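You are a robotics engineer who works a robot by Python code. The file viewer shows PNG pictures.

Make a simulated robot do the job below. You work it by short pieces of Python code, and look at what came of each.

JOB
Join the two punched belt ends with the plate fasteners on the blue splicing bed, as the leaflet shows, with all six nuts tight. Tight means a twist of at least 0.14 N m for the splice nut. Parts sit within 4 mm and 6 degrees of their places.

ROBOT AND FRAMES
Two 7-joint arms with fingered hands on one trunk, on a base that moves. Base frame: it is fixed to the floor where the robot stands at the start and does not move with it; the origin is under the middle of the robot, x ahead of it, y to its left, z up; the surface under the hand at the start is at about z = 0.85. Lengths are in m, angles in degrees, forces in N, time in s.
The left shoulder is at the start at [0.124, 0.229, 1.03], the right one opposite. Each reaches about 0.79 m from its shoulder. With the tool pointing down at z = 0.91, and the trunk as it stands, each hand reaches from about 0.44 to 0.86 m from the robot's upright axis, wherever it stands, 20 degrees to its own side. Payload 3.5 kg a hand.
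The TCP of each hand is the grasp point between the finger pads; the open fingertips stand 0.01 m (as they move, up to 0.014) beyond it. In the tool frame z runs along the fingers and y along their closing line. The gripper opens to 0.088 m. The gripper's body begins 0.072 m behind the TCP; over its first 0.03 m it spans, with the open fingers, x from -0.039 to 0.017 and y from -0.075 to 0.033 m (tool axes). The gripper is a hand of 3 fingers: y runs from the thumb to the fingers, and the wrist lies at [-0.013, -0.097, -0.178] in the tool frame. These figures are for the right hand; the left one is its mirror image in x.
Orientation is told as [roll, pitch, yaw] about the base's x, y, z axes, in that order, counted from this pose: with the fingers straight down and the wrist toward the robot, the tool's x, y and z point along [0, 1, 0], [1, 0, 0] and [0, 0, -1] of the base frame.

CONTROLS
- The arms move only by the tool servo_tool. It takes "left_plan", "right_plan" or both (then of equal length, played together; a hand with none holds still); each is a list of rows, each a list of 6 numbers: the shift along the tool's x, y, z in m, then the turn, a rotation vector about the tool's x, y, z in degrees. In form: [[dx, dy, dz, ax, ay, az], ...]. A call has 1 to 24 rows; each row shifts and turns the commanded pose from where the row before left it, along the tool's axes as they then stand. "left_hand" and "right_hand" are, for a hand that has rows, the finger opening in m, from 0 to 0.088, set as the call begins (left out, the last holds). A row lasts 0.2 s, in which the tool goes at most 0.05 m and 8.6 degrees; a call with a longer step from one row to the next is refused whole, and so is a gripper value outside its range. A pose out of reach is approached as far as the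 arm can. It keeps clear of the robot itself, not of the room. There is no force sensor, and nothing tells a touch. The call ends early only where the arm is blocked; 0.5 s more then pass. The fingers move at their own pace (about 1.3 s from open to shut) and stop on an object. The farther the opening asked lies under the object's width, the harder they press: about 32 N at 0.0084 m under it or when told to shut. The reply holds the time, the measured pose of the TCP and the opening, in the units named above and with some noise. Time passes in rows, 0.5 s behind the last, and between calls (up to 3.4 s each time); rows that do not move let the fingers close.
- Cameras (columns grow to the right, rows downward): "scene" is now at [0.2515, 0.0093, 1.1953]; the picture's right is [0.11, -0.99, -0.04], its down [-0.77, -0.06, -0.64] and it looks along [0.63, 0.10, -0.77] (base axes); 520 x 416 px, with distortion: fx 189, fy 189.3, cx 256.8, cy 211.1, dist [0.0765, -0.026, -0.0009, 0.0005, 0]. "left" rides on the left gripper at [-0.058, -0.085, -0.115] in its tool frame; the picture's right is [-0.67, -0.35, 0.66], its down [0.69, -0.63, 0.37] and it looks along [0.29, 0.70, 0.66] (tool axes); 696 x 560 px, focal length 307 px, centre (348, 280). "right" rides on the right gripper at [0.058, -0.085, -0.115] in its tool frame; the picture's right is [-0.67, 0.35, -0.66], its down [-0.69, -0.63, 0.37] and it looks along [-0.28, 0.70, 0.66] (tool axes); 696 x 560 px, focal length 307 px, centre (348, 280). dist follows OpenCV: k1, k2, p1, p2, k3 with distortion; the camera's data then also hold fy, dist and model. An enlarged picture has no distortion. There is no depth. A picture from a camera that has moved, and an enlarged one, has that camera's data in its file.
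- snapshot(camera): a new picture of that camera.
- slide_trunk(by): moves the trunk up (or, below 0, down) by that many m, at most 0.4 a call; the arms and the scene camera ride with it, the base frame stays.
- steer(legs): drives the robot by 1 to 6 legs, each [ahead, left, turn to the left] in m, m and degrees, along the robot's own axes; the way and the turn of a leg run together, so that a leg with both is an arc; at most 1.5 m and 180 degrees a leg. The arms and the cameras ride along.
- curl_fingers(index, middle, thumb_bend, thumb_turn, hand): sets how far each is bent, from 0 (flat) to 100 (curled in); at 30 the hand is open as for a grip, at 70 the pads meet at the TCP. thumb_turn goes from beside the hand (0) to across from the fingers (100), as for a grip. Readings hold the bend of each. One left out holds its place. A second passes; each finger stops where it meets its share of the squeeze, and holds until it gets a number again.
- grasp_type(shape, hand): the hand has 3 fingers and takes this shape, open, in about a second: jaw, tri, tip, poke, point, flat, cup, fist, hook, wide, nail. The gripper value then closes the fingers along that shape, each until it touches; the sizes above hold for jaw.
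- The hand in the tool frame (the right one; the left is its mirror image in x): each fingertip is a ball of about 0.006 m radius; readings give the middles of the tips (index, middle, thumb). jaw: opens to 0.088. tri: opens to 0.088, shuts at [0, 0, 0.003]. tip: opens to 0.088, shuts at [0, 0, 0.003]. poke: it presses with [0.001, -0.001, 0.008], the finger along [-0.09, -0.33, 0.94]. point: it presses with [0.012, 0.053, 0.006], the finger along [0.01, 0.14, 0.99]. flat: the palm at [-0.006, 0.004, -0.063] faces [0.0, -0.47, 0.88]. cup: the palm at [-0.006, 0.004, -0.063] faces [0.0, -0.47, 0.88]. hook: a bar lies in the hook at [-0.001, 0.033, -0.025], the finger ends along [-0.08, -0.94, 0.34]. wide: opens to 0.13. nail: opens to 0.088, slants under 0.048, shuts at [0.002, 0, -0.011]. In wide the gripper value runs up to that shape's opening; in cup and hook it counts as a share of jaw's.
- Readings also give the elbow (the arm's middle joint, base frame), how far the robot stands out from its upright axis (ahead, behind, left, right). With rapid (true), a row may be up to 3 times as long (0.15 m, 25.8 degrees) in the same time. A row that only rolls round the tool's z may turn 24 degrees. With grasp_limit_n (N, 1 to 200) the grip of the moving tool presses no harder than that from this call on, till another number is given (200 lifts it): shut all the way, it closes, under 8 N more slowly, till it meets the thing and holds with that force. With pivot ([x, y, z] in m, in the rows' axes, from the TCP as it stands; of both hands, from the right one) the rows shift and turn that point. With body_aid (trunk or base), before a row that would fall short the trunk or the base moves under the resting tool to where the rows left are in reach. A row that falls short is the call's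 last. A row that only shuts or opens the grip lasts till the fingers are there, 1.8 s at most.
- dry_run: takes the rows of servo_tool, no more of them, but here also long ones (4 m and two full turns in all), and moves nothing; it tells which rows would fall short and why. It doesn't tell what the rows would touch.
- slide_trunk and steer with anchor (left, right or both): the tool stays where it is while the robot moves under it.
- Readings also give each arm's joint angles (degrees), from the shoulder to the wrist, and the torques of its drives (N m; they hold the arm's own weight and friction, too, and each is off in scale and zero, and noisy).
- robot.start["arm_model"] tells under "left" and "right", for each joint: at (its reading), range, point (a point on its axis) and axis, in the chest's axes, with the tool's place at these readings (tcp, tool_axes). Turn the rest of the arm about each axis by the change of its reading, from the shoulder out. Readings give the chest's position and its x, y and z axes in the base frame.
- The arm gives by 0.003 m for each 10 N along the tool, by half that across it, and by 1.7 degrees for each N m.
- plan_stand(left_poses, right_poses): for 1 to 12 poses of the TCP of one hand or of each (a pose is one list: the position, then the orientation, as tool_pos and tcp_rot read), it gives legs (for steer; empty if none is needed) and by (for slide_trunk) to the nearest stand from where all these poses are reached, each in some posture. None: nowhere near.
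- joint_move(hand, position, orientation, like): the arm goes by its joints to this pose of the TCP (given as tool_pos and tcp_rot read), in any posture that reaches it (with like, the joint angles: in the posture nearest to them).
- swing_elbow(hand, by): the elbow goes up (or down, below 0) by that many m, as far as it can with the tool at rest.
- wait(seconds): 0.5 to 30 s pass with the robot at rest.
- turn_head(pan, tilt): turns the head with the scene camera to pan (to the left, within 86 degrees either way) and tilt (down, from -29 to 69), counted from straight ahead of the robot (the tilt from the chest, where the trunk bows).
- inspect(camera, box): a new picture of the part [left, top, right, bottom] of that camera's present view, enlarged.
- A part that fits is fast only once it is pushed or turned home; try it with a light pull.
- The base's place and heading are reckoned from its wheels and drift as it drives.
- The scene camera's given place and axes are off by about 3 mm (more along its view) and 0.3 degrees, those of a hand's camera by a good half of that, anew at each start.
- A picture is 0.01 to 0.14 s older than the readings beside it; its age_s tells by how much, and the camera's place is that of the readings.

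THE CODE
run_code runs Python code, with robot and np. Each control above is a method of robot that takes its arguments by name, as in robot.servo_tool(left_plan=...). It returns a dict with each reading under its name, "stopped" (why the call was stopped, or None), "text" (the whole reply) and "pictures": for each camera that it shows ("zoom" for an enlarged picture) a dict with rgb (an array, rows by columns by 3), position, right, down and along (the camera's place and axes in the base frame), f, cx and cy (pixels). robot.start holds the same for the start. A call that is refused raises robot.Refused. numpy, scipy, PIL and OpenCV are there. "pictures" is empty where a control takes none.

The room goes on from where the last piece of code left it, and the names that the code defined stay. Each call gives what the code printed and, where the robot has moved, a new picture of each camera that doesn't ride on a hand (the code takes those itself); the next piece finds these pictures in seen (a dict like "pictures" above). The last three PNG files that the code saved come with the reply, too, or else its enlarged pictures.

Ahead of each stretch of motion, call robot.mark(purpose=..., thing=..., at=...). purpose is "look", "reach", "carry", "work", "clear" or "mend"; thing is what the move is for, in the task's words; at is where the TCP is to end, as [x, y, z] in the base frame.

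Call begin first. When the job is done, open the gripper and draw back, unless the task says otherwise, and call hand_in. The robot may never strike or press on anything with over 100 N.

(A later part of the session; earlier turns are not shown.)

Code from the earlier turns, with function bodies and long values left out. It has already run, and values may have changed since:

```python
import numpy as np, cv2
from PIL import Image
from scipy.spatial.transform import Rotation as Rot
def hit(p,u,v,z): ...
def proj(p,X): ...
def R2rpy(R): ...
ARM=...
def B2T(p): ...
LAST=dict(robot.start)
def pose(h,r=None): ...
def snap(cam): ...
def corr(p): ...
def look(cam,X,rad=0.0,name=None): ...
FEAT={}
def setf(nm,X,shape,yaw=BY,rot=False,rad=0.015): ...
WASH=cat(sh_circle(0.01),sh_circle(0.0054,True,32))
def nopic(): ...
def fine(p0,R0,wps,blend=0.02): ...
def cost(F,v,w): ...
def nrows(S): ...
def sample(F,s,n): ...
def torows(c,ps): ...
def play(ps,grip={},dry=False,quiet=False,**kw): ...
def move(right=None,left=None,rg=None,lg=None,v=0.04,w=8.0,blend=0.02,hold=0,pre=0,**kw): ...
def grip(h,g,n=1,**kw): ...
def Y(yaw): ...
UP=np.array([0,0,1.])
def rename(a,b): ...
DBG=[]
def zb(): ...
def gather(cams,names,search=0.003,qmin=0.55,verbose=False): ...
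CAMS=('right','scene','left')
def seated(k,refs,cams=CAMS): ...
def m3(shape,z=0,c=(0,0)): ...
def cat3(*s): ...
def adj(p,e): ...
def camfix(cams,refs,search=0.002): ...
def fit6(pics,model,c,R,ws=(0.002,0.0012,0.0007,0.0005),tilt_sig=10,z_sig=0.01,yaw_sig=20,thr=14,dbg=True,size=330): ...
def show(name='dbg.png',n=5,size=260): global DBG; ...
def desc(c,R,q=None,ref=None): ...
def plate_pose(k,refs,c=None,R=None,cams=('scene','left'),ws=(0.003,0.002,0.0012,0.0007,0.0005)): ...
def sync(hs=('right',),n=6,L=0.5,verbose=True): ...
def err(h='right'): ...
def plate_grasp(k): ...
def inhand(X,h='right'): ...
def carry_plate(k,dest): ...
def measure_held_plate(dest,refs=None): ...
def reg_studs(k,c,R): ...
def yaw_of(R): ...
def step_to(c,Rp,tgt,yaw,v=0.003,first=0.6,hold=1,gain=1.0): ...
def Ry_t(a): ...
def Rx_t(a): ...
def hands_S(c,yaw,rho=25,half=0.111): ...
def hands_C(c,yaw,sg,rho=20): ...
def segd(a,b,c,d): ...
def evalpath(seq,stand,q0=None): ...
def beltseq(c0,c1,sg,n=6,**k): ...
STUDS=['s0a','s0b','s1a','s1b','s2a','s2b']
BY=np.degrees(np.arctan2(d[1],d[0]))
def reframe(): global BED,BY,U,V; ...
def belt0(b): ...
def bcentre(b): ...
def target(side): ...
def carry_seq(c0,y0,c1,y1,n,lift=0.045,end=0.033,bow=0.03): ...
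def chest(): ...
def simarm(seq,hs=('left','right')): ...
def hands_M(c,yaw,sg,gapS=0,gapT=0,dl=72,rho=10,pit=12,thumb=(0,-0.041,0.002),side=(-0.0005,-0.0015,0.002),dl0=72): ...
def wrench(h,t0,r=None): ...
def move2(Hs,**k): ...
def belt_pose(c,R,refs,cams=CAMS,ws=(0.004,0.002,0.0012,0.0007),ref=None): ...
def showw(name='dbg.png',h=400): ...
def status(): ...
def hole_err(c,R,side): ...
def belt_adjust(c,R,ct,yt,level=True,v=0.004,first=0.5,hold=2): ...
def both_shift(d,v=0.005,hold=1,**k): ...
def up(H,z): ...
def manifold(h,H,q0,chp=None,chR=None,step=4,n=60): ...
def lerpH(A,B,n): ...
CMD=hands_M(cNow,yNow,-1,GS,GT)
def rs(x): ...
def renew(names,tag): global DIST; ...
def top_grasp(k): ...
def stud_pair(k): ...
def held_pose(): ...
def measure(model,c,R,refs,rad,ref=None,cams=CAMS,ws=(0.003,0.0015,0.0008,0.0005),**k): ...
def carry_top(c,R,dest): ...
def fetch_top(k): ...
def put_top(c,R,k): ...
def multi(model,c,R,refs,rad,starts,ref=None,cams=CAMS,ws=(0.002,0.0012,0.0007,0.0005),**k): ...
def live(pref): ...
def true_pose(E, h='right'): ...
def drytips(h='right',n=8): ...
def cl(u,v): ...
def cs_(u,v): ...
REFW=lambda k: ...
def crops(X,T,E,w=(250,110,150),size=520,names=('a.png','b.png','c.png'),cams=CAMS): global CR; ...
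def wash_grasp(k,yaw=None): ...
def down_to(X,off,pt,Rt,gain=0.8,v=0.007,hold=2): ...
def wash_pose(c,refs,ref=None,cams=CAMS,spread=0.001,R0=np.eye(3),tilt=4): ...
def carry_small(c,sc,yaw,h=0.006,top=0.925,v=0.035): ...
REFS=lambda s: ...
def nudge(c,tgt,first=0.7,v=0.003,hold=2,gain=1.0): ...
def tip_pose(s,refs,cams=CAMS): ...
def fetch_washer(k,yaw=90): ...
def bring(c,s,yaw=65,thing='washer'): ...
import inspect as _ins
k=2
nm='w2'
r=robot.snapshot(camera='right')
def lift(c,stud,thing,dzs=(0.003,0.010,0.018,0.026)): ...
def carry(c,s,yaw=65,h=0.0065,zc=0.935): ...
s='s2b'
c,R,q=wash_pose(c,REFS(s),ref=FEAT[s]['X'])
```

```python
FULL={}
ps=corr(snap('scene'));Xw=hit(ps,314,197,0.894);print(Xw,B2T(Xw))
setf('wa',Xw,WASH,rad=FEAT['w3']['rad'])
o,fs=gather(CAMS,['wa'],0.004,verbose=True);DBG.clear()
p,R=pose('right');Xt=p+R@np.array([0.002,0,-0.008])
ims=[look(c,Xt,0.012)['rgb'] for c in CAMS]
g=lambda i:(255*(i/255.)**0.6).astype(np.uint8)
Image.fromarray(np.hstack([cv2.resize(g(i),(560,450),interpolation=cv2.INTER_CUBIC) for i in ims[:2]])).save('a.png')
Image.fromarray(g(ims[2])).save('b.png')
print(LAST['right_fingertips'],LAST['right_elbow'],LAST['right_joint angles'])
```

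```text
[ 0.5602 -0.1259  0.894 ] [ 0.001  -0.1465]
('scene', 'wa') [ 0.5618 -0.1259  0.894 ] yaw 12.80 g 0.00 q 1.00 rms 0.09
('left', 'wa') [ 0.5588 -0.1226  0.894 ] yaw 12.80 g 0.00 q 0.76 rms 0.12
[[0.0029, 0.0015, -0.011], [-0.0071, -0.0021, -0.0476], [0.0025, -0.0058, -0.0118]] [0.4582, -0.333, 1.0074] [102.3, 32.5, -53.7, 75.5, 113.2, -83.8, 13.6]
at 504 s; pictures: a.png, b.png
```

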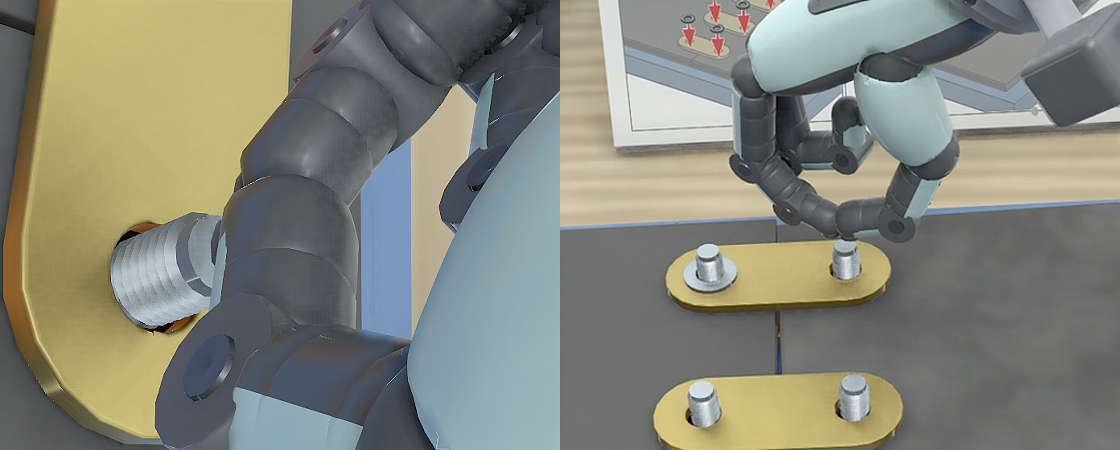

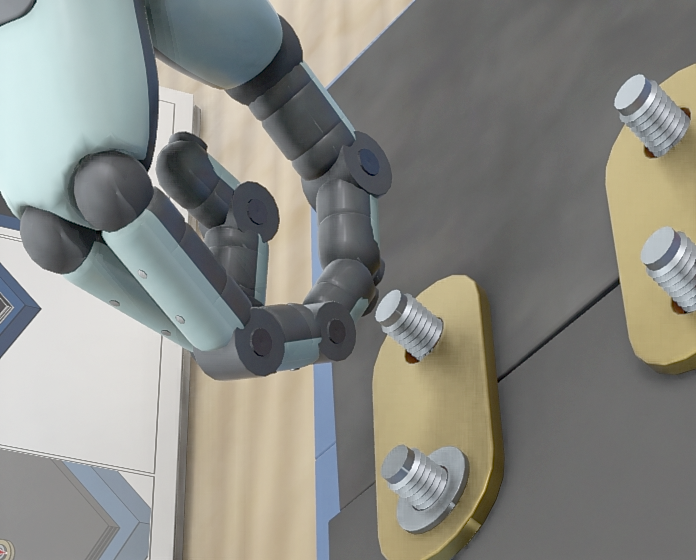

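```python
print(ARM['right']['rg'])
rename('w2','o_w2');FEAT['o_w2']['gone']=True
setf('w2',[0.5608,-0.1252,0.894],WASH,rad=FEAT['w3']['rad']);FEAT.pop('wa')
k=2;nm='w2'
g,Rg=wash_grasp(2,BY+65);p,R=CMD['right']
robot.mark(purpose='mend',thing='washer 2',at=g.tolist())
move(right=[(np.r_[p[:2],0.922],R),(np.r_[g[:2],0.920],Rg),(g+0.012*UP,Rg)],rg=0.030,v=0.03,w=7,blend=0.012,hold=2)
FEAT['w2']['gone']=True
E,o=camfix(CAMS,STUDS+['n0']);pt,Rt=true_pose(E)
c,R,q=wash_pose(FEAT[nm]['X'],STUDS+['n0'],ref=FEAT[nm]['X'],tilt=0.05);show('a.png',size=300)
print('true in hand',Rt.T@(c-pt)*1e3,LAST['right_fingertips'],LAST['right_elbow'],LAST['right_joint angles'])
```

```text
[[ -66.  170.]
 [ -23.  147.]
 [-147.  147.]
 [   2.  144.]
 [-164.  164.]
 [-164.  164.]
 [-172.  172.]]
t=506.2 right pos [ 0.563  -0.1263  0.8989] err [0.2 0.  0. ] rot [0.0, -0.1, 78.3] rerr [ 0.1 -0.  -0.1] gap 0.0298 bend [66.0, 93.0, 48.0, 100.0]
refs [('s0a', 'r'), ('s0b', 'r'), ('s1a', 'r'), ('s1b', 'r'), ('s2a', 'r'), ('s2b', 'r'), ('s0a', 's'), ('s0b', 's'), ('s1a', 's'), ('s1b', 's'), ('s2a', 's'), ('s2b', 's'), ('n0', 's'), ('s0a', 'l'), ('s0b', 'l'), ('s1a', 'l'), ('s1b', 'l'), ('s2a', 'l'), ('s2b', 'l')] [] {'l': [1.7, -0.3, 0.1], 'r': [1.1, -0.9, -0.1], 's': [-0.2, 0.5, -0.4]}
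refs [('s0a', 'r'), ('s0b', 'r'), ('s1a', 'r'), ('s1b', 'r'), ('s2a', 'r'), ('s2b', 'r'), ('s0a', 's'), ('s0b', 's'), ('s1a', 's'), ('s1b', 's'), ('s2a', 's'), ('s2b', 's'), ('n0', 's'), ('s0a', 'l'), ('s0b', 'l'), ('s1a', 'l'), ('s1b', 'l'), ('s2a', 'l')] [] {'l': [1.4, -0.3, 0.1], 'r': [1.2, -1.0, -0.1], 's': [-0.1, 0.5, -0.3]}
c [ 0.5626 -0.1261  0.8934] uvz mm [ 1.52 -1.29 -0.59] roll/pitch/yaw [ -0.01   0.1  -13.43] {'r0': 0.83, 's1': 1.0, 'l2': 0.97}
normal uv deg [ 0.1 -0. ] in hand [0.5 0.1 5.5]
true in hand [1.9138 0.9817 5.3649] [[0.0009, 0.0209, -0.0107], [-0.0079, -0.0025, -0.0392], [0.0017, -0.0223, -0.0113]] [0.4254, -0.4714, 0.9935] [89.6, 56.4, -47.7, 101.9, 119.2, -84.0, 14.6]
at 511 s; pictures: scene, a.png
```

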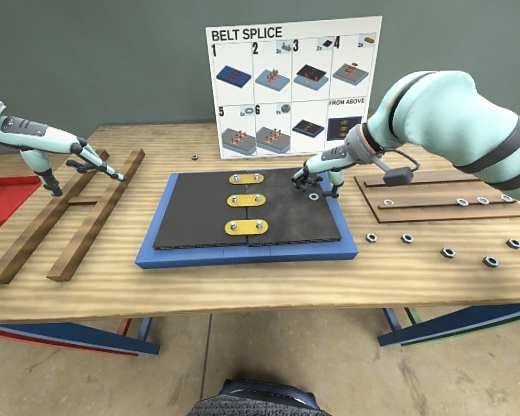

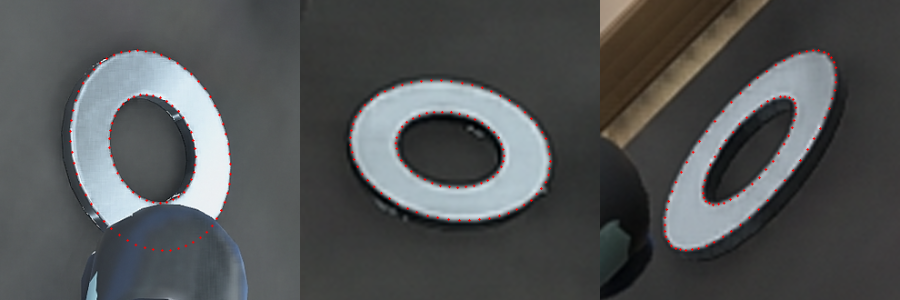

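```python
FEAT['w2']['X']=c.copy()
gam=lambda i,g=0.55:(255*(i/255.)**g).astype(np.uint8)
def planeview(p,P0,ex,ey,hx,hy,res,grid=0.002):
    H=int(2*hy/res);W=int(2*hx/res);i,j=np.mgrid[0:H,0:W]
    X=P0+((j+.5)*res-hx)[...,None]*ex+((i+.5)*res-hy)[...,None]*ey;uv=proj(p,X).astype(np.float32)
    im=gam(cv2.remap(p['rgb'],uv[...,0],uv[...,1],cv2.INTER_CUBIC))
    for k in range(-int(hx/grid),int(hx/grid)+1):
        x=int((k*grid+hx)/res);
        if x<W: im[::4,x]=(0,255,0);cv2.putText(im,'%d'%round(k*grid*1e3),(x+2,10),0,0.35,(255,255,0),1)
    for k in range(-int(hy/grid),int(hy/grid)+1):
        y=int((k*grid+hy)/res)
        if y<H: im[y,::4]=(0,255,0);cv2.putText(im,'%d'%round(k*grid*1e3),(2,y-2),0,0.35,(255,255,0),1)
    return im
P0=pt+Rt@np.array([0.002,0,0]);ims=[]
for cam in ('scene','left','right'):
    p=adj(look(cam,P0+0.008*UP,0.035),E[cam])
    ims.append(planeview(p,P0-Rt[:,2]*0.010,-Rt[:,1],Rt[:,2],0.036,0.014,0.00007,0.004))
    d=Rt.T@(P0-p['position']);print(cam,d/np.linalg.norm(d))
Image.fromarray(np.vstack(ims)).save('a.png')
```

```text
scene [-0.7218  0.0253  0.6916]
left [-0.5752 -0.7298  0.3694]
right [-0.3806  0.5415  0.7496]
at 514 s; pictures: a.png
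```

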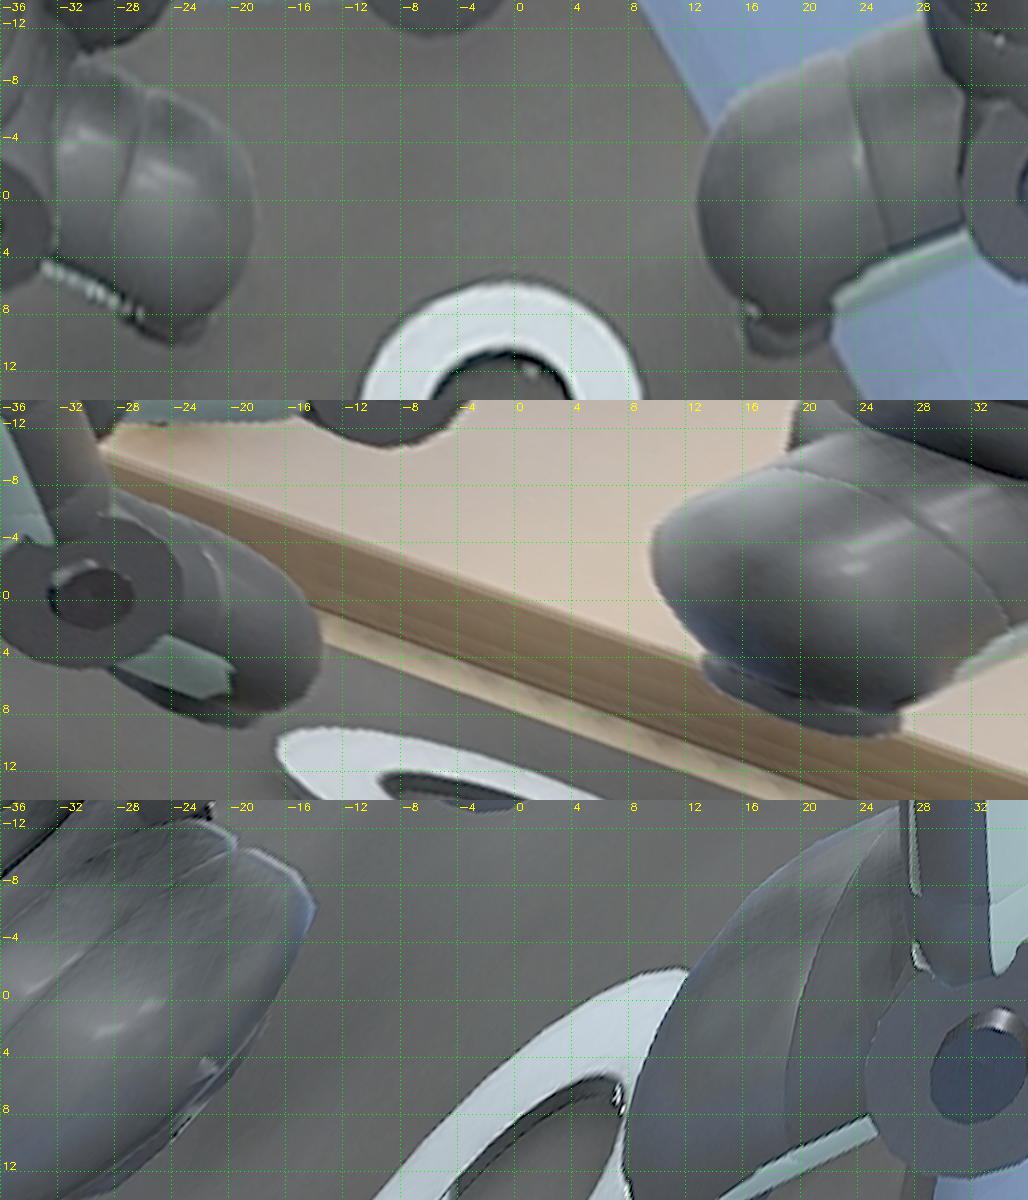

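```python
WOFF=np.array([0.0025,0.0002,-0.0071])
down_to(FEAT[nm]['X'],WOFF,pt,Rt,gain=1.0)
FEAT['w2']['gone']=False
E,o=camfix(CAMS,STUDS+['n0','w2']);pt,Rt=true_pose(E);ih=Rt.T@(FEAT[nm]['X']-pt);print('washer in hand',ih*1e3,LAST['right_fingertips'],[(x[1]['cam'],inhand(x[2])) for x in o if x[0]==nm])
P0=pt+Rt@np.array([0.002,0,0]);ims=[]
for cam in ('scene','left'):
    p=adj(look(cam,P0+0.008*UP,0.035),E[cam])
    ims.append(planeview(p,P0-Rt[:,2]*0.010,-Rt[:,1],Rt[:,2],0.036,0.014,0.00007,0.004))
Image.fromarray(np.vstack(ims)).save('a.png')
```

```text
t=516.8 right pos [ 0.5633 -0.1261  0.8877] err [-0.2 -0.4  1.3] rot [0.0, -0.2, 78.3] rerr [ 0.2 -0.  -0.1] gap 0.0306 bend [66.0, 93.0, 48.0, 100.0]
refs [('s0a', 'r'), ('s0b', 'r'), ('s1a', 'r'), ('s1b', 'r'), ('s2a', 'r'), ('s2b', 'r'), ('w2', 'r'), ('s0a', 's'), ('s0b', 's'), ('s1a', 's'), ('s1b', 's'), ('s2a', 's'), ('s2b', 's'), ('n0', 's'), ('w2', 's'), ('s0a', 'l'), ('s0b', 'l'), ('s1a', 'l'), ('s1b', 'l'), ('s2a', 'l')] [] {'l': [1.5, -0.4, 0.0], 'r': [1.2, 0.2, 0.5], 's': [-0.1, 0.6, -0.4]}
washer in hand [ 2.0546 -0.4097 -5.183 ] [[0.0007, 0.0212, -0.0109], [-0.0079, -0.0025, -0.0392], [0.0017, -0.0223, -0.0113]] [('right', array([ 2.3, -0.9, -5.7])), ('scene', array([ 1.1, -0.2, -5.7]))]
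at 520 s; pictures: scene, a.png
```

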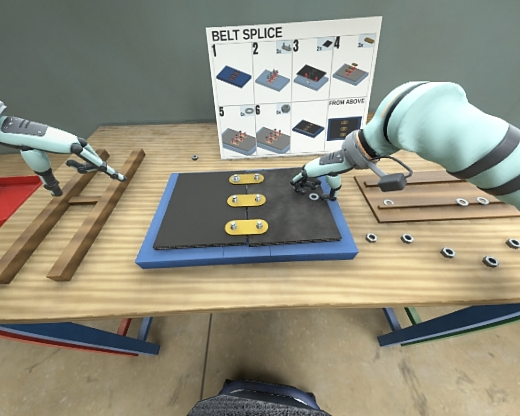

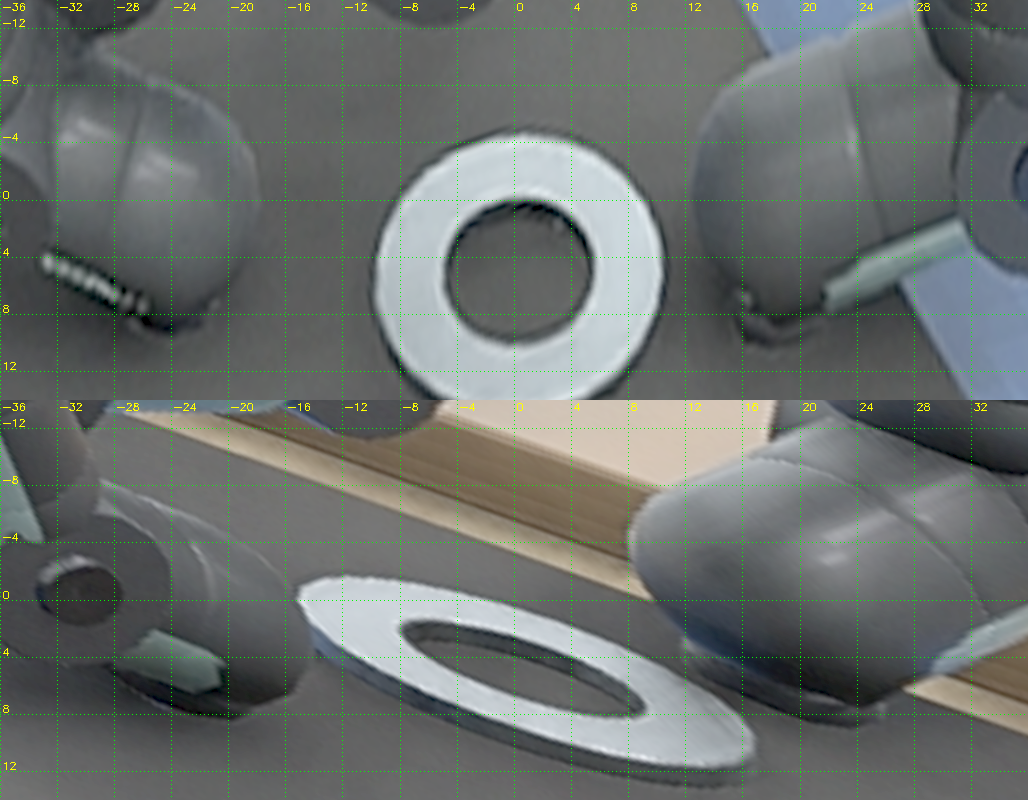

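```python
def quick_carry(s,thing,ih,yaw=65,comp=(0.0015,0.0007,-0.001),h=0.005,zc=0.922,v=0.04):
    sc=FEAT[s]['X'];robot.mark(purpose='carry',thing=thing,at=(sc-0.004*UP).tolist())
    p0,R0=CMD['right'];play({'right':[(p0+dz*UP,R0) for dz in (0.004,0.012,0.020)]})
    if LAST['right_finger_gap']<0.007: raise RuntimeError('empty')
    p0,R0=CMD['right'];R2=Y(BY+yaw);g2=sc+h*UP-R2@ih-np.array(comp);z=max(zc+ih[2],p0[2])
    move(right=[(np.r_[p0[:2]+(g2-p0)[:2]*0.04,z],R0),(np.r_[g2[:2],z],R2),(g2,R2)],v=v,w=7,blend=0.012,hold=1)
    print(LAST['right_fingertips'])
    if LAST['right_finger_gap']<0.007: raise RuntimeError('lost')
    return sc+h*UP
p,R=CMD['right'];move(right=[(p-0.0007*UP,R)],v=0.002)
grip('right',0.0,grasp_limit_n=5);print(LAST['right_fingertips']);FEAT['w2']['gone']=True
s='s2b';FEAT[s]['X']=np.array([0.5994,0.0079,0.9075])
c=quick_carry(s,'washer 2',np.array([0.002,-0.0015,-0.0057]))
c,R,q=wash_pose(c,REFS(s),ref=FEAT[s]['X']);show('a.png',n=3,size=300)
if sum(q.values())>1.3 and R[2,2]>0.99:
    nudge(c,FEAT[s]['X']-0.002*UP,first=0.85,v=0.004,hold=1)
    c,R,q=wash_pose(FEAT[s]['X']-0.002*UP,REFS(s),ref=FEAT[s]['X']);show('b.png',n=3,size=300)
```

```text
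t=522.1 right pos [ 0.5632 -0.1259  0.888 ] err [-0.3 -0.2  2.3] rot [0.1, -0.3, 78.3] rerr [ 0.3  0.  -0.1] gap 0.0298 bend [66.0, 93.0, 48.0, 100.0]
t=523.0 right pos [ 0.5637 -0.1241  0.8876] err [0.2 1.6 1.9] rot [0.1, -0.3, 78.3] rerr [ 0.3  0.  -0.1] gap 0.0191 bend [71.0, 93.0, 50.0, 100.0]
[[0.0026, 0.0151, -0.0099], [-0.0079, -0.0025, -0.0392], [0.0018, -0.0155, -0.0114]]
t=524.1 right pos [ 0.5642 -0.1254  0.9053] err [ 0.7  0.3 -0.4] rot [0.1, -0.1, 78.3] rerr [ 0.1  0.1 -0.1] gap 0.0138 bend [72.0, 97.0, 50.0, 100.0]
t=525.9 right pos [0.5999 0.0089 0.9064] err [-0.3  0.6 -1.4] rot [0.0, -0.1, 78.3] rerr [ 0.1 -0.  -0.1] gap 0.0134 bend [72.0, 98.0, 50.0, 100.0]
[[0.0017, 0.0122, -0.0096], [-0.0068, -0.0023, -0.0462], [0.0011, -0.0159, -0.0117]]
refs [('s1a', 'r'), ('s1b', 'r'), ('s2a', 'r'), ('s0a', 's'), ('s0b', 's'), ('s1a', 's'), ('s1b', 's'), ('s2a', 's'), ('n0', 's'), ('s0a', 'l'), ('s0b', 'l'), ('s1a', 'l'), ('s1b', 'l')] [] {'l': [1.2, 0.1, 0.4], 'r': [0.4, 0.4, -0.1], 's': [-0.0, 0.4, -0.3]}
c [0.5989 0.0097 0.913 ] uvz mm [-0.07  1.84  5.55] roll/pitch/yaw [ -2.03   1.53 -13.46] {'r0': 0.65, 's1': 0.83, 'l2': 0.7}
normal uv deg [2.  1.6] in hand [ 1.1  0.6 -6.6]
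t=531.0 right pos [0.5998 0.007  0.9003] err [-0.9  0.5  0. ] rot [0.0, -0.1, 78.3] rerr [ 0.1 -0.  -0.1] gap 0.0133 bend [72.0, 97.0, 50.0, 100.0]
refs [('s1a', 'r'), ('s1b', 'r'), ('s2a', 'r'), ('s0a', 's'), ('s0b', 's'), ('s1a', 's'), ('s1b', 's'), ('s2a', 's'), ('n0', 's'), ('s0a', 'l'), ('s0b', 'l'), ('s1a', 'l'), ('s1b', 'l')] [] {'l': [1.1, 0.1, 0.4], 'r': [1.7, 0.3, 0.3], 's': [-0.1, 0.5, -0.2]}
c [0.5995 0.0082 0.9058] uvz mm [ 0.17  0.23 -1.7 ] roll/pitch/yaw [ -2.31   1.5  -13.46] {'r0': 0.56, 's1': 0.77, 'l2': 0.71}
normal uv deg [2.  1.9] in hand [ 0.5  1.1 -5.5]
at 533 s; pictures: scene, a.png, b.png
```

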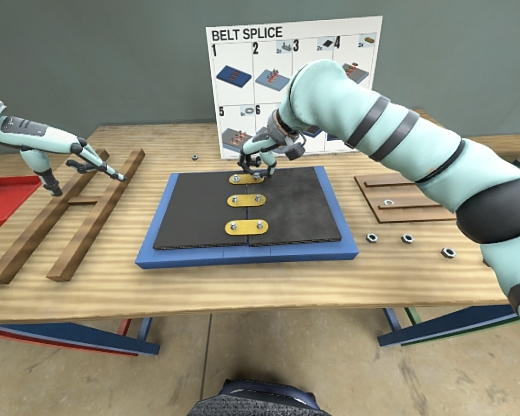

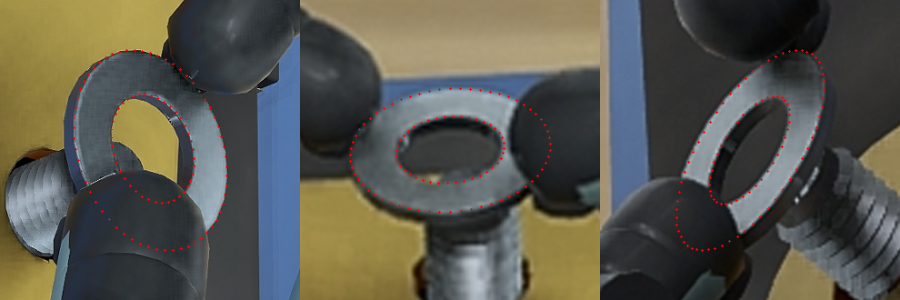

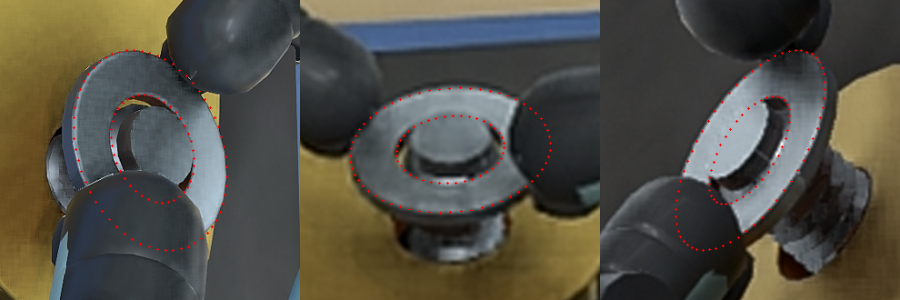

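```python
def finish_washer(c,s):
    nudge(c,FEAT[s]['X']-0.008*UP,first=0.7,v=0.004,hold=1)
    robot.mark(purpose='clear',thing='washer',at=CMD['right'][0].tolist())
    grip('right',0.030)
    c,R,q=wash_pose(FEAT[s]['X']-0.0102*UP,REFS(s),ref=FEAT[s]['X']);show('a.png',n=3,size=300);return c,R,q
c,R,q=finish_washer(c,s)
```

```text
t=535.8 right pos [0.6022 0.0078 0.8932] err [ 1.7  1.6 -0.8] rot [0.1, -0.1, 78.3] rerr [ 0.1  0.1 -0.1] gap 0.0133 bend [72.0, 97.0, 50.0, 100.0]
t=537.0 right pos [0.6022 0.0078 0.8935] err [ 1.7  1.6 -0.5] rot [0.0, -0.1, 78.3] rerr [ 0.1 -0.  -0.1] gap 0.0301 bend [67.0, 93.0, 48.0, 100.0]
refs [('s1a', 'r'), ('s1b', 'r'), ('s2a', 'r'), ('s0a', 's'), ('s0b', 's'), ('s1a', 's'), ('s1b', 's'), ('s2a', 's'), ('n0', 's'), ('s0a', 'l'), ('s0b', 'l'), ('s1a', 'l'), ('s1b', 'l')] [] {'l': [1.1, 0.2, 0.4], 'r': [1.5, -0.5, 0.1], 's': [-0.1, 0.5, -0.2]}
c [0.5991 0.0077 0.8972] uvz mm [ -0.35  -0.11 -10.27] roll/pitch/yaw [ -0.13   1.03 -13.43] {'r0': 0.76, 's1': 0.88, 'l2': 0.89}
normal uv deg [ 1.  -0.1] in hand [ 3.  -0.7 -3.7]
at 539 s; pictures: scene, a.png
```

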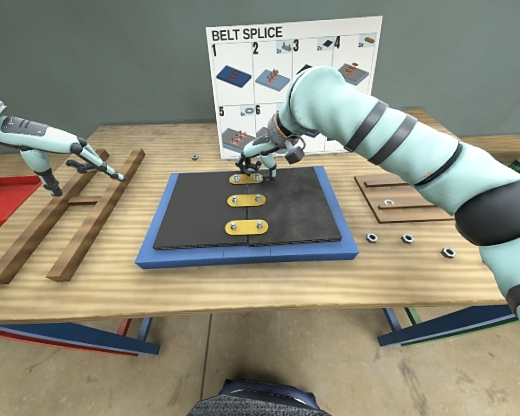

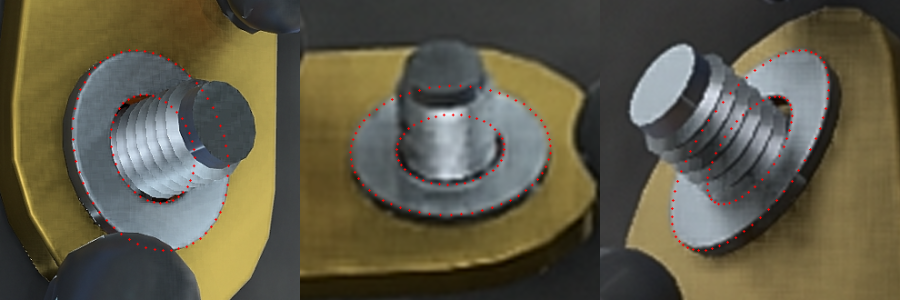

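```python
def reach_washer(k,yaw=90,num=None):
    nm='w%d'%k;g,Rg=wash_grasp(k,BY+yaw);p,R=CMD['right']
    robot.mark(purpose='reach',thing='washer %d'%num,at=g.tolist())
    move(right=[(np.r_[p[:2],0.926],R),(np.r_[g[:2],0.915],Rg),(g+0.012*UP,Rg)],v=0.04,w=7,blend=0.02,hold=2)
    refs=live('wn')+['s0a','s1a']
    E,o=camfix(CAMS,refs);pt,Rt=true_pose(E);ob=[x for x in o if x[0]==nm]
    assert any(x[1]['cam']=='right' for x in ob),'washer not seen'
    print('hover: washer in hand',Rt.T@(FEAT[nm]['X']-pt)*1e3,[(x[1]['cam'],inhand(x[2])) for x in ob])
    down_to(FEAT[nm]['X'],WOFF,pt,Rt)
    return check_washer(nm,refs)
def check_washer(nm,refs):
    E,o=camfix(CAMS,refs);pt,Rt=true_pose(E);ih=Rt.T@(FEAT[nm]['X']-pt);print('washer in hand',ih*1e3,LAST['right_fingertips'],[(x[1]['cam'],inhand(x[2])) for x in o if x[0]==nm])
    ims=[look(c,FEAT[nm]['X'],0.03) for c in CAMS[:2]]
    Image.fromarray(np.hstack([cv2.resize(i['rgb'],(560,450)) for i in ims if i is not None])).save('a.png');return ih,Rt
WOFF=np.array([0.0025,0.0002,-0.0076])
ih,Rt=reach_washer(3,90,3)
```

```text
t=543.0 right pos [ 0.621  -0.4165  0.9132] err [-1.5 13.1 40.1] rot [-0.1, 0.2, 102.6] rerr [-0.2 -0.1 -0.8] gap 0.0299 bend [67.0, 93.0, 48.0, 100.0]
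refs [('w3', 'r'), ('w4', 'r'), ('n0', 'r'), ('n1', 'r'), ('n2', 'r'), ('n3', 'r'), ('s1a', 'r'), ('w3', 's'), ('w4', 's'), ('w5', 's'), ('n0', 's'), ('n1', 's'), ('n2', 's'), ('n3', 's'), ('s0a', 's'), ('s1a', 's'), ('w4', 'l'), ('w5', 'l'), ('s0a', 'l'), ('s1a', 'l')] [('n1', 'right', 0.25), ('n2', 'right', 0.33), ('n3', 'right', 0.58)] {'l': [0.2, -0.2, -0.8], 'r': [0.6, 0.1, 0.8], 's': [0.0, -0.0, 0.1]}
hover: washer in hand [  4.6131 -12.5831  45.3045] [('right', array([  4.8, -12.8,  44.6])), ('scene', array([  4. , -12.7,  44.6]))]
t=549.3 right pos [ 0.6224 -0.4262  0.8621] err [-0.8 13.9 41.9] rot [-0.1, 0.1, 102.6] rerr [-0.1 -0.1 -0.8] gap 0.0300 bend [68.0, 93.0, 48.0, 100.0]
refs [('w3', 'r'), ('w4', 'r'), ('n0', 'r'), ('n1', 'r'), ('n2', 'r'), ('w3', 's'), ('w4', 's'), ('w5', 's'), ('n0', 's'), ('n1', 's'), ('n2', 's'), ('n3', 's'), ('s0a', 's'), ('s1a', 's'), ('n1', 'l'), ('s0a', 'l'), ('s1a', 'l')] [] {'l': [1.6, 0.7, -0.4], 'r': [1.2, 0.7, 0.2], 's': [-0.1, 0.1, -0.1]}
washer in hand [ 4.633  -3.5555 -6.2626] [[0.0012, 0.0201, -0.0114], [-0.007, -0.0028, -0.0395], [0.0009, -0.0217, -0.0124]] [('right', array([ 4.7, -3.8, -6.6])), ('scene', array([ 3.1, -3.2, -6.6]))]
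at 552 s; pictures: scene, a.png
```

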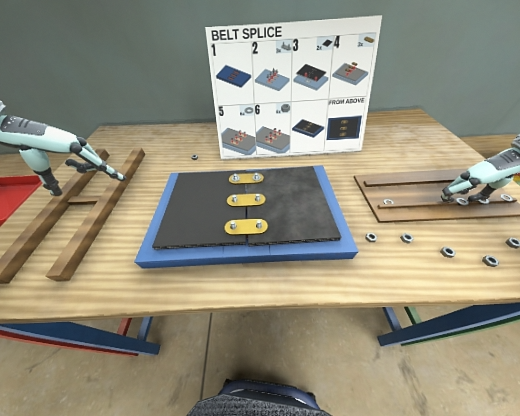

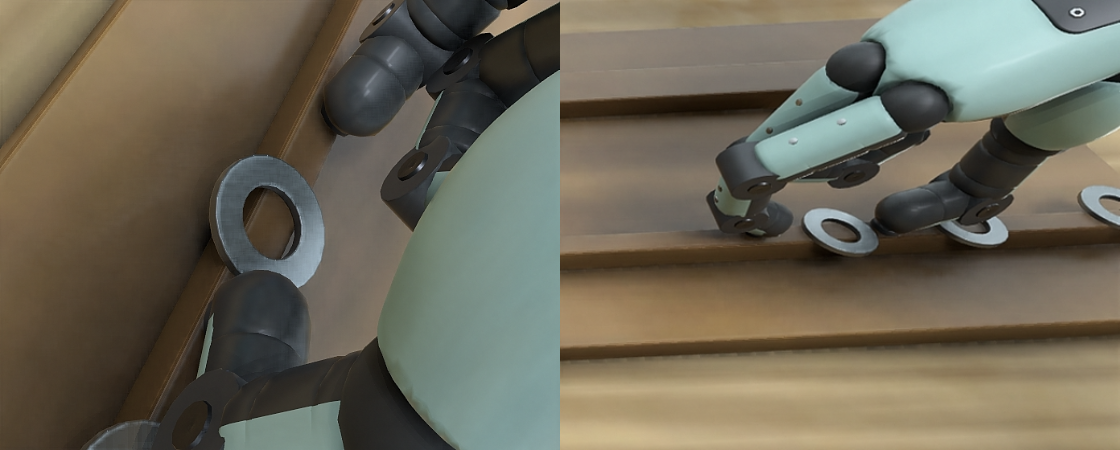

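```python
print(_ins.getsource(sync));print(LAST['text'])
sync(('right',),4);print(err('right'),CMD['right'][0],R2rpy(CMD['right'][1]))
nopic()
```

```text
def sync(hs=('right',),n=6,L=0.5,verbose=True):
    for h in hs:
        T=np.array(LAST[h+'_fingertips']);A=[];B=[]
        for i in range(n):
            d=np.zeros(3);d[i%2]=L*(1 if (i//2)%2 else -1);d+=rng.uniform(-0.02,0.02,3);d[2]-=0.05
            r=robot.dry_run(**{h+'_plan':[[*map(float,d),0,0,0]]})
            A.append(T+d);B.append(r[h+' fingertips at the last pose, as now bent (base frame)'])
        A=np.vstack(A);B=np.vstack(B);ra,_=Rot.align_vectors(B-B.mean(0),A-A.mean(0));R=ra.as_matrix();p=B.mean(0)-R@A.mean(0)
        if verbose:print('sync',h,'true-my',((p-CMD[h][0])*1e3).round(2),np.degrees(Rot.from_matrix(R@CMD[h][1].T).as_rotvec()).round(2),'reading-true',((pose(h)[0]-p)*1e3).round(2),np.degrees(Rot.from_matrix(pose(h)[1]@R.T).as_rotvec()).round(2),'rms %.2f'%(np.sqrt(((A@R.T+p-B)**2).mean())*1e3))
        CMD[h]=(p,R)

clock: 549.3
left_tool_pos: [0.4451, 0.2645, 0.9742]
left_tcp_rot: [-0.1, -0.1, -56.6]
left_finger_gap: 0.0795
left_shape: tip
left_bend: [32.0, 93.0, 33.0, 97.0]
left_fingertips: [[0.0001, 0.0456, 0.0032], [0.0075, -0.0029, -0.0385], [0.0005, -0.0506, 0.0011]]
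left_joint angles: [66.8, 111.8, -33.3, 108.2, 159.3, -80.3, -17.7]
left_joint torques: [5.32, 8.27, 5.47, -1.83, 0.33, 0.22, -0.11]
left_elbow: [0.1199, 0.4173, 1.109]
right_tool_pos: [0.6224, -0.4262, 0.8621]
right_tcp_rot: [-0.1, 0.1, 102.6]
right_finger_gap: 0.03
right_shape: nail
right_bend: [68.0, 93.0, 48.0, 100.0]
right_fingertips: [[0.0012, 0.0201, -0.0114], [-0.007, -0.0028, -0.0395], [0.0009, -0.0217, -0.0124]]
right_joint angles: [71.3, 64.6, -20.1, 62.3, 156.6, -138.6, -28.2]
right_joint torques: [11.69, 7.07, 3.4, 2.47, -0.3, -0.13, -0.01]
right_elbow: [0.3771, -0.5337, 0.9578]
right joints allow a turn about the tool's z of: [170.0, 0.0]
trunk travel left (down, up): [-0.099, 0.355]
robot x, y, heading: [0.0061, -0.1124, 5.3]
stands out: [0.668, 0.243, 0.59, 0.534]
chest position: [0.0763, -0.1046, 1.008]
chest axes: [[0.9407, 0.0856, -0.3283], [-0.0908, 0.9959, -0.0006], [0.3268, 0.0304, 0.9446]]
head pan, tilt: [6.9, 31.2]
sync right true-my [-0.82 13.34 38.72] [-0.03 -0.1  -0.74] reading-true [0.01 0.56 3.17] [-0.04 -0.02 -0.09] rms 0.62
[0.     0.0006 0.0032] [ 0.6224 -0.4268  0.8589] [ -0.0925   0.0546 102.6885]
at 554 s; pictures: scene, none.png
```

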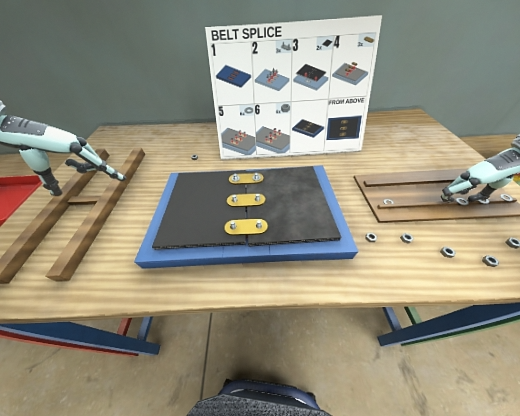

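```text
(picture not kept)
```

```python
_play0=play
def play(ps,grip={},dry=False,quiet=False,tol=0.006,**kw):
    n=len(next(iter(ps.values())))
    if dry: return _play0(ps,grip,dry=True,**kw)
    for k in range(0,n,24):
        t0=LAST['clock']
        r=_play0({h:ps[h][k:k+24] for h in ps},grip if k==0 else {},quiet=quiet or k+24<n,**kw)
        extra=[l for l in r['text'].split('\n') if ('short' in l or 'reach' in l or 'row' in l)]
        if extra:print('NOTE',extra)
        for h in ps:
            p,R=pose(h)
            if np.linalg.norm(p-CMD[h][0])>tol or np.degrees(Rot.from_matrix(R@CMD[h][1].T).magnitude())>4 or extra:
                sync((h,),4);raise RuntimeError('fell short')
    return r
def carry_path(s,ih,yaw=65,comp=(0.0012,0.0012,-0.001),h=0.005,zc=0.922):
    sc=FEAT[s]['X'];p0,R0=CMD['right'];p0=p0+0.02*UP;R2=Y(BY+yaw);g2=sc+h*UP-R2@ih-np.array(comp);z=max(zc+ih[2],p0[2])
    return [(p0,R0),(np.r_[p0[:2]+(g2-p0)[:2]*0.04,z],R0),(np.r_[g2[:2],z],R2),(g2,R2)]
s='s1a'
r=move(right=carry_path(s,np.array([0.004,-0.001,-0.0057])),v=0.04,w=7,blend=0.012,dry=True)
assert 'every row' in r['text']
def do_washer(k,s,num,ih):
    grip('right',0.0,grasp_limit_n=5);print(LAST['right_fingertips']);FEAT['w%d'%k]['gone']=True
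    c=quick_carry(s,'washer %d'%num,np.array([ih[0],-0.0005,-0.0057]),comp=(0.0012,0.0012,-0.001))
    c,R,q=wash_pose(c,REFS(s),ref=FEAT[s]['X']);show('a.png',n=3,size=300)
    assert sum(q.values())>1.3 and R[2,2]>0.99
    nudge(c,FEAT[s]['X']-0.002*UP,first=0.85,v=0.004,hold=1)
    c,R,q=wash_pose(FEAT[s]['X']-0.002*UP,REFS(s),ref=FEAT[s]['X']);show('b.png',n=3,size=300);return c,R,q
c,R,q=do_washer(3,s,3,ih)
```

```text
DRY 15 every row is in reach
right fingertips at the last pose, as now bent (base frame): [[0.527, 0.059, 0.918], [0.53, 0.034, 0.948], [0.518, 0.017, 0.919]]
t=557.6 right pos [ 0.6199 -0.4252  0.8626] err [-2.5  1.6  3.7] rot [-0.1, 0.1, 102.6] rerr [-0.  -0.  -0.1] gap 0.0146 bend [73.0, 93.0, 50.0, 100.0]
[[0.0027, 0.0123, -0.0097], [-0.007, -0.0028, -0.0395], [0.0016, -0.0154, -0.0106]]
t=558.6 right pos [ 0.6218 -0.4278  0.8794] err [-0.6 -1.   0.5] rot [-0.1, 0.1, 102.6] rerr [-0.  -0.  -0.1] gap 0.0133 bend [73.0, 98.0, 50.0, 100.0]
t=563.0 right pos [0.5239 0.0374 0.908 ] err [-0.1 -0.8  0.3] rot [0.0, 0.2, 78.6] rerr [-0.2  0.   0.2] gap 0.0123 bend [73.0, 98.0, 50.0, 100.0]
[[0.0021, 0.0113, -0.0099], [-0.0072, -0.0032, -0.0457], [0.0006, -0.0145, -0.0117]]
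refs [('s0a', 'r'), ('s0b', 'r'), ('s1b', 'r'), ('s2b', 'r'), ('s0a', 's'), ('s0b', 's'), ('s1b', 's'), ('s2b', 's'), ('n0', 's'), ('s0a', 'l'), ('s0b', 'l'), ('s2a', 'l'), ('s2b', 'l')] [] {'l': [-0.0, -0.4, -0.7], 'r': [0.8, -0.3, 0.5], 's': [-0.2, 0.2, -0.2]}
c [0.5185 0.0393 0.9138] uvz mm [-2.18 -0.04  6.41] roll/pitch/yaw [ -1.56   5.17 -13.5 ] {'r0': 0.72, 's1': 0.84, 'l2': 0.78}
normal uv deg [5.4 0.3] in hand [ 5.7  0.8 -5.8]
t=568.1 right pos [0.5279 0.0398 0.9007] err [1.8 1.  1.4] rot [0.1, 0.1, 78.6] rerr [-0.1  0.1  0.2] gap 0.0123 bend [73.0, 98.0, 50.0, 100.0]
refs [('s0a', 'r'), ('s0b', 'r'), ('s1b', 'r'), ('s2b', 'r'), ('s0a', 's'), ('s0b', 's'), ('s1b', 's'), ('s2b', 's'), ('n0', 's'), ('s0a', 'l'), ('s0b', 'l'), ('s2a', 'l'), ('s2b', 'l')] [] {'l': [0.0, -0.5, -0.7], 'r': [0.7, 0.7, -0.7], 's': [-0.3, 0.3, -0.3]}
c [0.5208 0.0403 0.9059] uvz mm [ 0.31  0.4  -1.5 ] roll/pitch/yaw [ -1.76   3.69 -13.5 ] {'r0': 0.69, 's1': 0.86, 'l2': 0.77}
normal uv deg [4.  0.9] in hand [ 7.1 -0.9 -5.2]
at 570 s; pictures: scene, a.png, b.png
```

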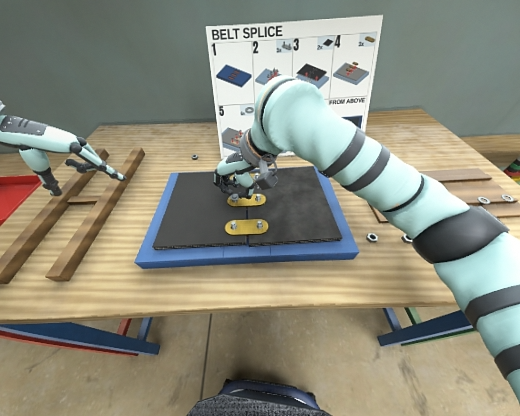

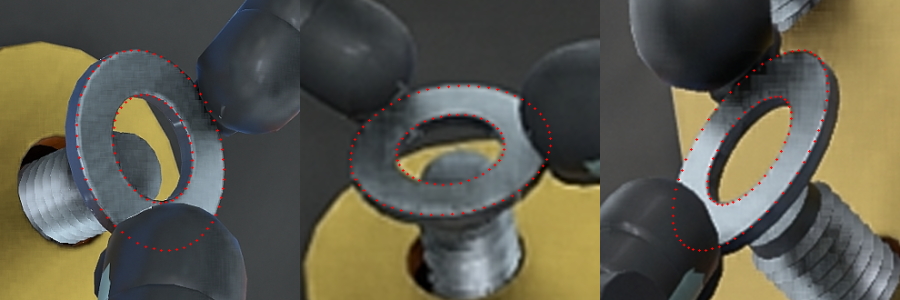

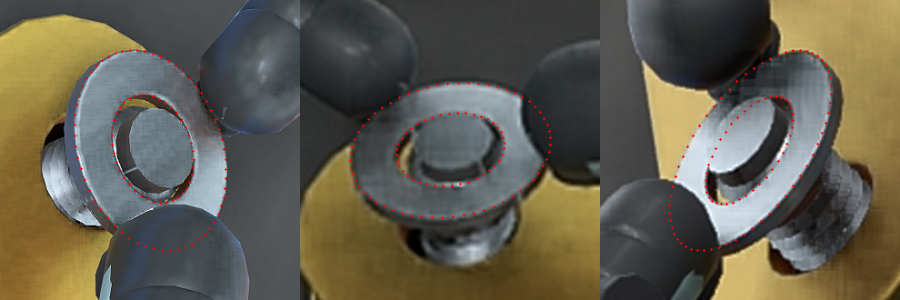

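```python
c,R,q=finish_washer(c,s)
for kk in (4,5,0):
  for yaw in (90,80,70,-70,-90):
    g,Rg=wash_grasp(kk,BY+yaw);p,R=CMD['right']
    Rm=Y(BY+(yaw+65)/2)
    print(kk,yaw,end=' ');r=move(right=[(np.r_[p[:2],0.926],R),(np.r_[(g[:2]+p[:2])/2,0.926],Rm),(np.r_[g[:2],0.915],Rg),(g,Rg)],v=0.04,w=7,blend=0.02,dry=True)
```

```text
t=572.9 right pos [0.527  0.0386 0.8913] err [ 1.1  0.3 -1.5] rot [0.0, 0.2, 78.6] rerr [-0.2  0.   0.2] gap 0.0123 bend [73.0, 98.0, 50.0, 100.0]
t=574.2 right pos [0.5269 0.0386 0.8915] err [ 1.   0.3 -1.3] rot [0.0, 0.2, 78.6] rerr [-0.2  0.   0.2] gap 0.0297 bend [67.0, 93.0, 48.0, 100.0]
refs [('s0a', 'r'), ('s0b', 'r'), ('s1b', 'r'), ('s2b', 'r'), ('s0a', 's'), ('s0b', 's'), ('s1b', 's'), ('s2b', 's'), ('n0', 's'), ('s0a', 'l'), ('s0b', 'l'), ('s2a', 'l'), ('s2b', 'l')] [] {'l': [-0.0, -0.5, -0.7], 'r': [2.0, -0.3, -0.6], 's': [-0.3, 0.2, -0.3]}
c [0.5203 0.0397 0.8973] uvz mm [ -0.3   -0.1  -10.14] roll/pitch/yaw [ -0.31   1.64 -13.43] {'r0': 0.82, 's1': 0.84, 'l2': 0.84}
normal uv deg [ 1.7 -0.1] in hand [ 6.7 -0.3 -5.8]
4 90 DRY 17 right hand would fall short: row 14, 15 (row 14: joint 5 at its end (1 is at the shoulder); short by 0.01 m and 1.0 degrees; another posture of the arm reaches the last pose; with body_aid the robot looks for a place from which the rows are in reach)
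right fingertips at the last pose, as now bent (base frame): [[0.628, -0.45, 0.872], [0.641, -0.472, 0.901], [0.638, -0.492, 0.874]]
4 80 DRY 17 every row is in reach
right fingertips at the last pose, as now bent (base frame): [[0.631, -0.45, 0.872], [0.641, -0.473, 0.901], [0.634, -0.493, 0.874]]
4 70 DRY 17 every row is in reach
right fingertips at the last pose, as now bent (base frame): [[0.635, -0.45, 0.872], [0.64, -0.475, 0.901], [0.63, -0.493, 0.874]]
4 -70 DRY 23 every row is in reach
right fingertips at the last pose, as now bent (base frame): [[0.641, -0.489, 0.872], [0.621, -0.473, 0.901], [0.618, -0.453, 0.874]]
4 -90 DRY 26 every row is in reach
right fingertips at the last pose, as now bent (base frame): [[0.634, -0.491, 0.871], [0.621, -0.47, 0.9], [0.624, -0.449, 0.873]]
5 90 DRY 18 right hand would fall short: row 14, 15, 16 (row 14: joint 5 at its end (1 is at the shoulder); short by 0.003 m and 1.0 degrees; the last pose is in reach with the trunk moved by -0.05 m; with body_aid the robot looks for a place from which the rows are in reach)
right fingertips at the last pose, as now bent (base frame): [[0.643, -0.499, 0.872], [0.656, -0.521, 0.901], [0.653, -0.541, 0.874]]
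5 80 DRY 18 every row is in reach
right fingertips at the last pose, as now bent (base frame): [[0.646, -0.499, 0.872], [0.656, -0.523, 0.901], [0.649, -0.542, 0.874]]
5 70 DRY 18 every row is in reach
right fingertips at the last pose, as now bent (base frame): [[0.65, -0.5, 0.872], [0.655, -0.524, 0.901], [0.645, -0.542, 0.874]]
5 -70 DRY 23 every row is in reach
right fingertips at the last pose, as now bent (base frame): [[0.656, -0.538, 0.872], [0.637, -0.523, 0.901], [0.633, -0.502, 0.874]]
5 -90 DRY 26 every row is in reach
right fingertips at the last pose, as now bent (base frame): [[0.649, -0.541, 0.871], [0.636, -0.519, 0.9], [0.639, -0.499, 0.873]]
0 90 DRY 13 every row is in reach
right fingertips at the last pose, as now bent (base frame): [[0.599, -0.273, 0.862], [0.612, -0.294, 0.891], [0.609, -0.315, 0.864]]
0 80 DRY 13 every row is in reach
right fingertips at the last pose, as now bent (base frame): [[0.603, -0.272, 0.862], [0.612, -0.296, 0.891], [0.605, -0.315, 0.864]]
0 70 DRY 13 every row is in reach
right fingertips at the last pose, as now bent (base frame): [[0.606, -0.273, 0.862], [0.611, -0.298, 0.891], [0.601, -0.315, 0.864]]
0 -70 DRY 23 every row is in reach
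right fingertips at the last pose, as now bent (base frame): [[0.613, -0.311, 0.863], [0.593, -0.295, 0.892], [0.589, -0.275, 0.865]]
0 -90 DRY 26 every row is in reach
right fingertips at the last pose, as now bent (base frame): [[0.606, -0.314, 0.862], [0.593, -0.292, 0.891], [0.596, -0.272, 0.864]]
at 580 s; pictures: scene, a.png
```

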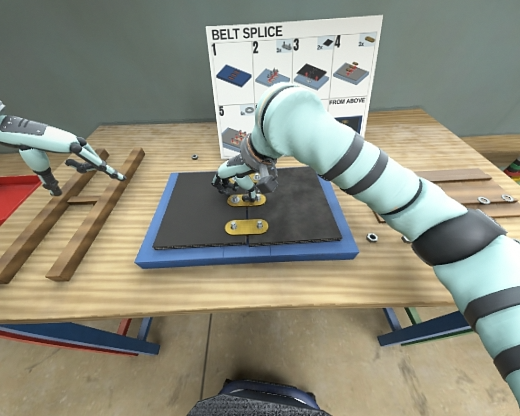

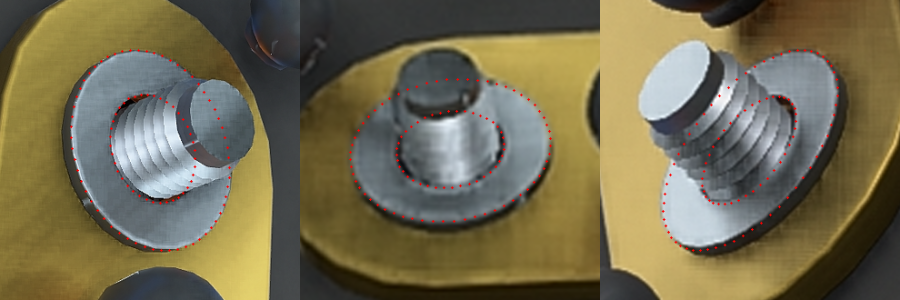

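```python
def best_yaw(kk,cands=(92,89,86,83,80)):
    for yaw in cands:
        g,Rg=wash_grasp(kk,BY+yaw);p,R=CMD['right']
        F=fine(p,R,[(np.r_[p[:2],0.926],R),(np.r_[g[:2],0.915],Rg),(g-0.002*UP,Rg)],0.02);S=cost(F,0.04,7);ps=sample(F,S,nrows(S[-1]))
        if 'every row' in robot.dry_run(right_plan=torows(CMD['right'],ps))['text']: return yaw
y=best_yaw(4);print(y)
WOFF=np.array([0.0027,0.0002,-0.0076])
ih,Rt=reach_washer(4,y-3,4)
```

```text
86
t=586.1 right pos [ 0.6344 -0.4718  0.874 ] err [ 0.7 -1.   0.9] rot [0.0, 0.2, 96.6] rerr [-0.2 -0.   0.2] gap 0.0298 bend [66.0, 93.0, 48.0, 100.0]
refs [('w4', 'r'), ('w5', 'r'), ('n0', 'r'), ('n1', 'r'), ('n2', 'r'), ('n3', 'r'), ('w4', 's'), ('w5', 's'), ('n0', 's'), ('n1', 's'), ('n2', 's'), ('n3', 's'), ('s0a', 's'), ('s1a', 's'), ('w4', 'l'), ('n1', 'l'), ('s0a', 'l'), ('s1a', 'l')] [('w4', 'right', 0.58), ('w5', 'right', 0.43)] {'l': [0.1, -0.3, 0.2], 'r': [1.0, 0.0, -0.4], 's': [0.1, 0.1, 0.0]}
hover: washer in hand [4.2275 1.4142 4.8988] [('right', array([4.4, 2.2, 5.3])), ('scene', array([3.5, 1.3, 5.3])), ('left', array([4.2, 1.5, 5.3]))]
t=590.0 right pos [ 0.6332 -0.4699  0.8625] err [0.8 0.1 1.9] rot [0.0, 0.1, 96.6] rerr [-0.1 -0.   0.2] gap 0.0298 bend [68.0, 93.0, 48.0, 100.0]
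refs [('w4', 'r'), ('w5', 'r'), ('n0', 'r'), ('n1', 'r'), ('n2', 'r'), ('n3', 'r'), ('w4', 's'), ('n0', 's'), ('n1', 's'), ('n2', 's'), ('n3', 's'), ('s0a', 's'), ('s1a', 's'), ('n1', 'l'), ('s0a', 'l'), ('s1a', 'l')] [] {'l': [0.3, -0.4, 0.5], 'r': [0.9, 0.5, 0.1], 's': [-0.1, -0.2, 0.1]}
washer in hand [ 3.4753 -1.0979 -5.9253] [[0.0016, 0.0197, -0.0111], [-0.0066, -0.0025, -0.0395], [0.0017, -0.0219, -0.0123]] [('right', array([ 3.7, -1.3, -6.2])), ('scene', array([ 2.4, -0.8, -6.2]))]
at 593 s; pictures: scene, a.png
```

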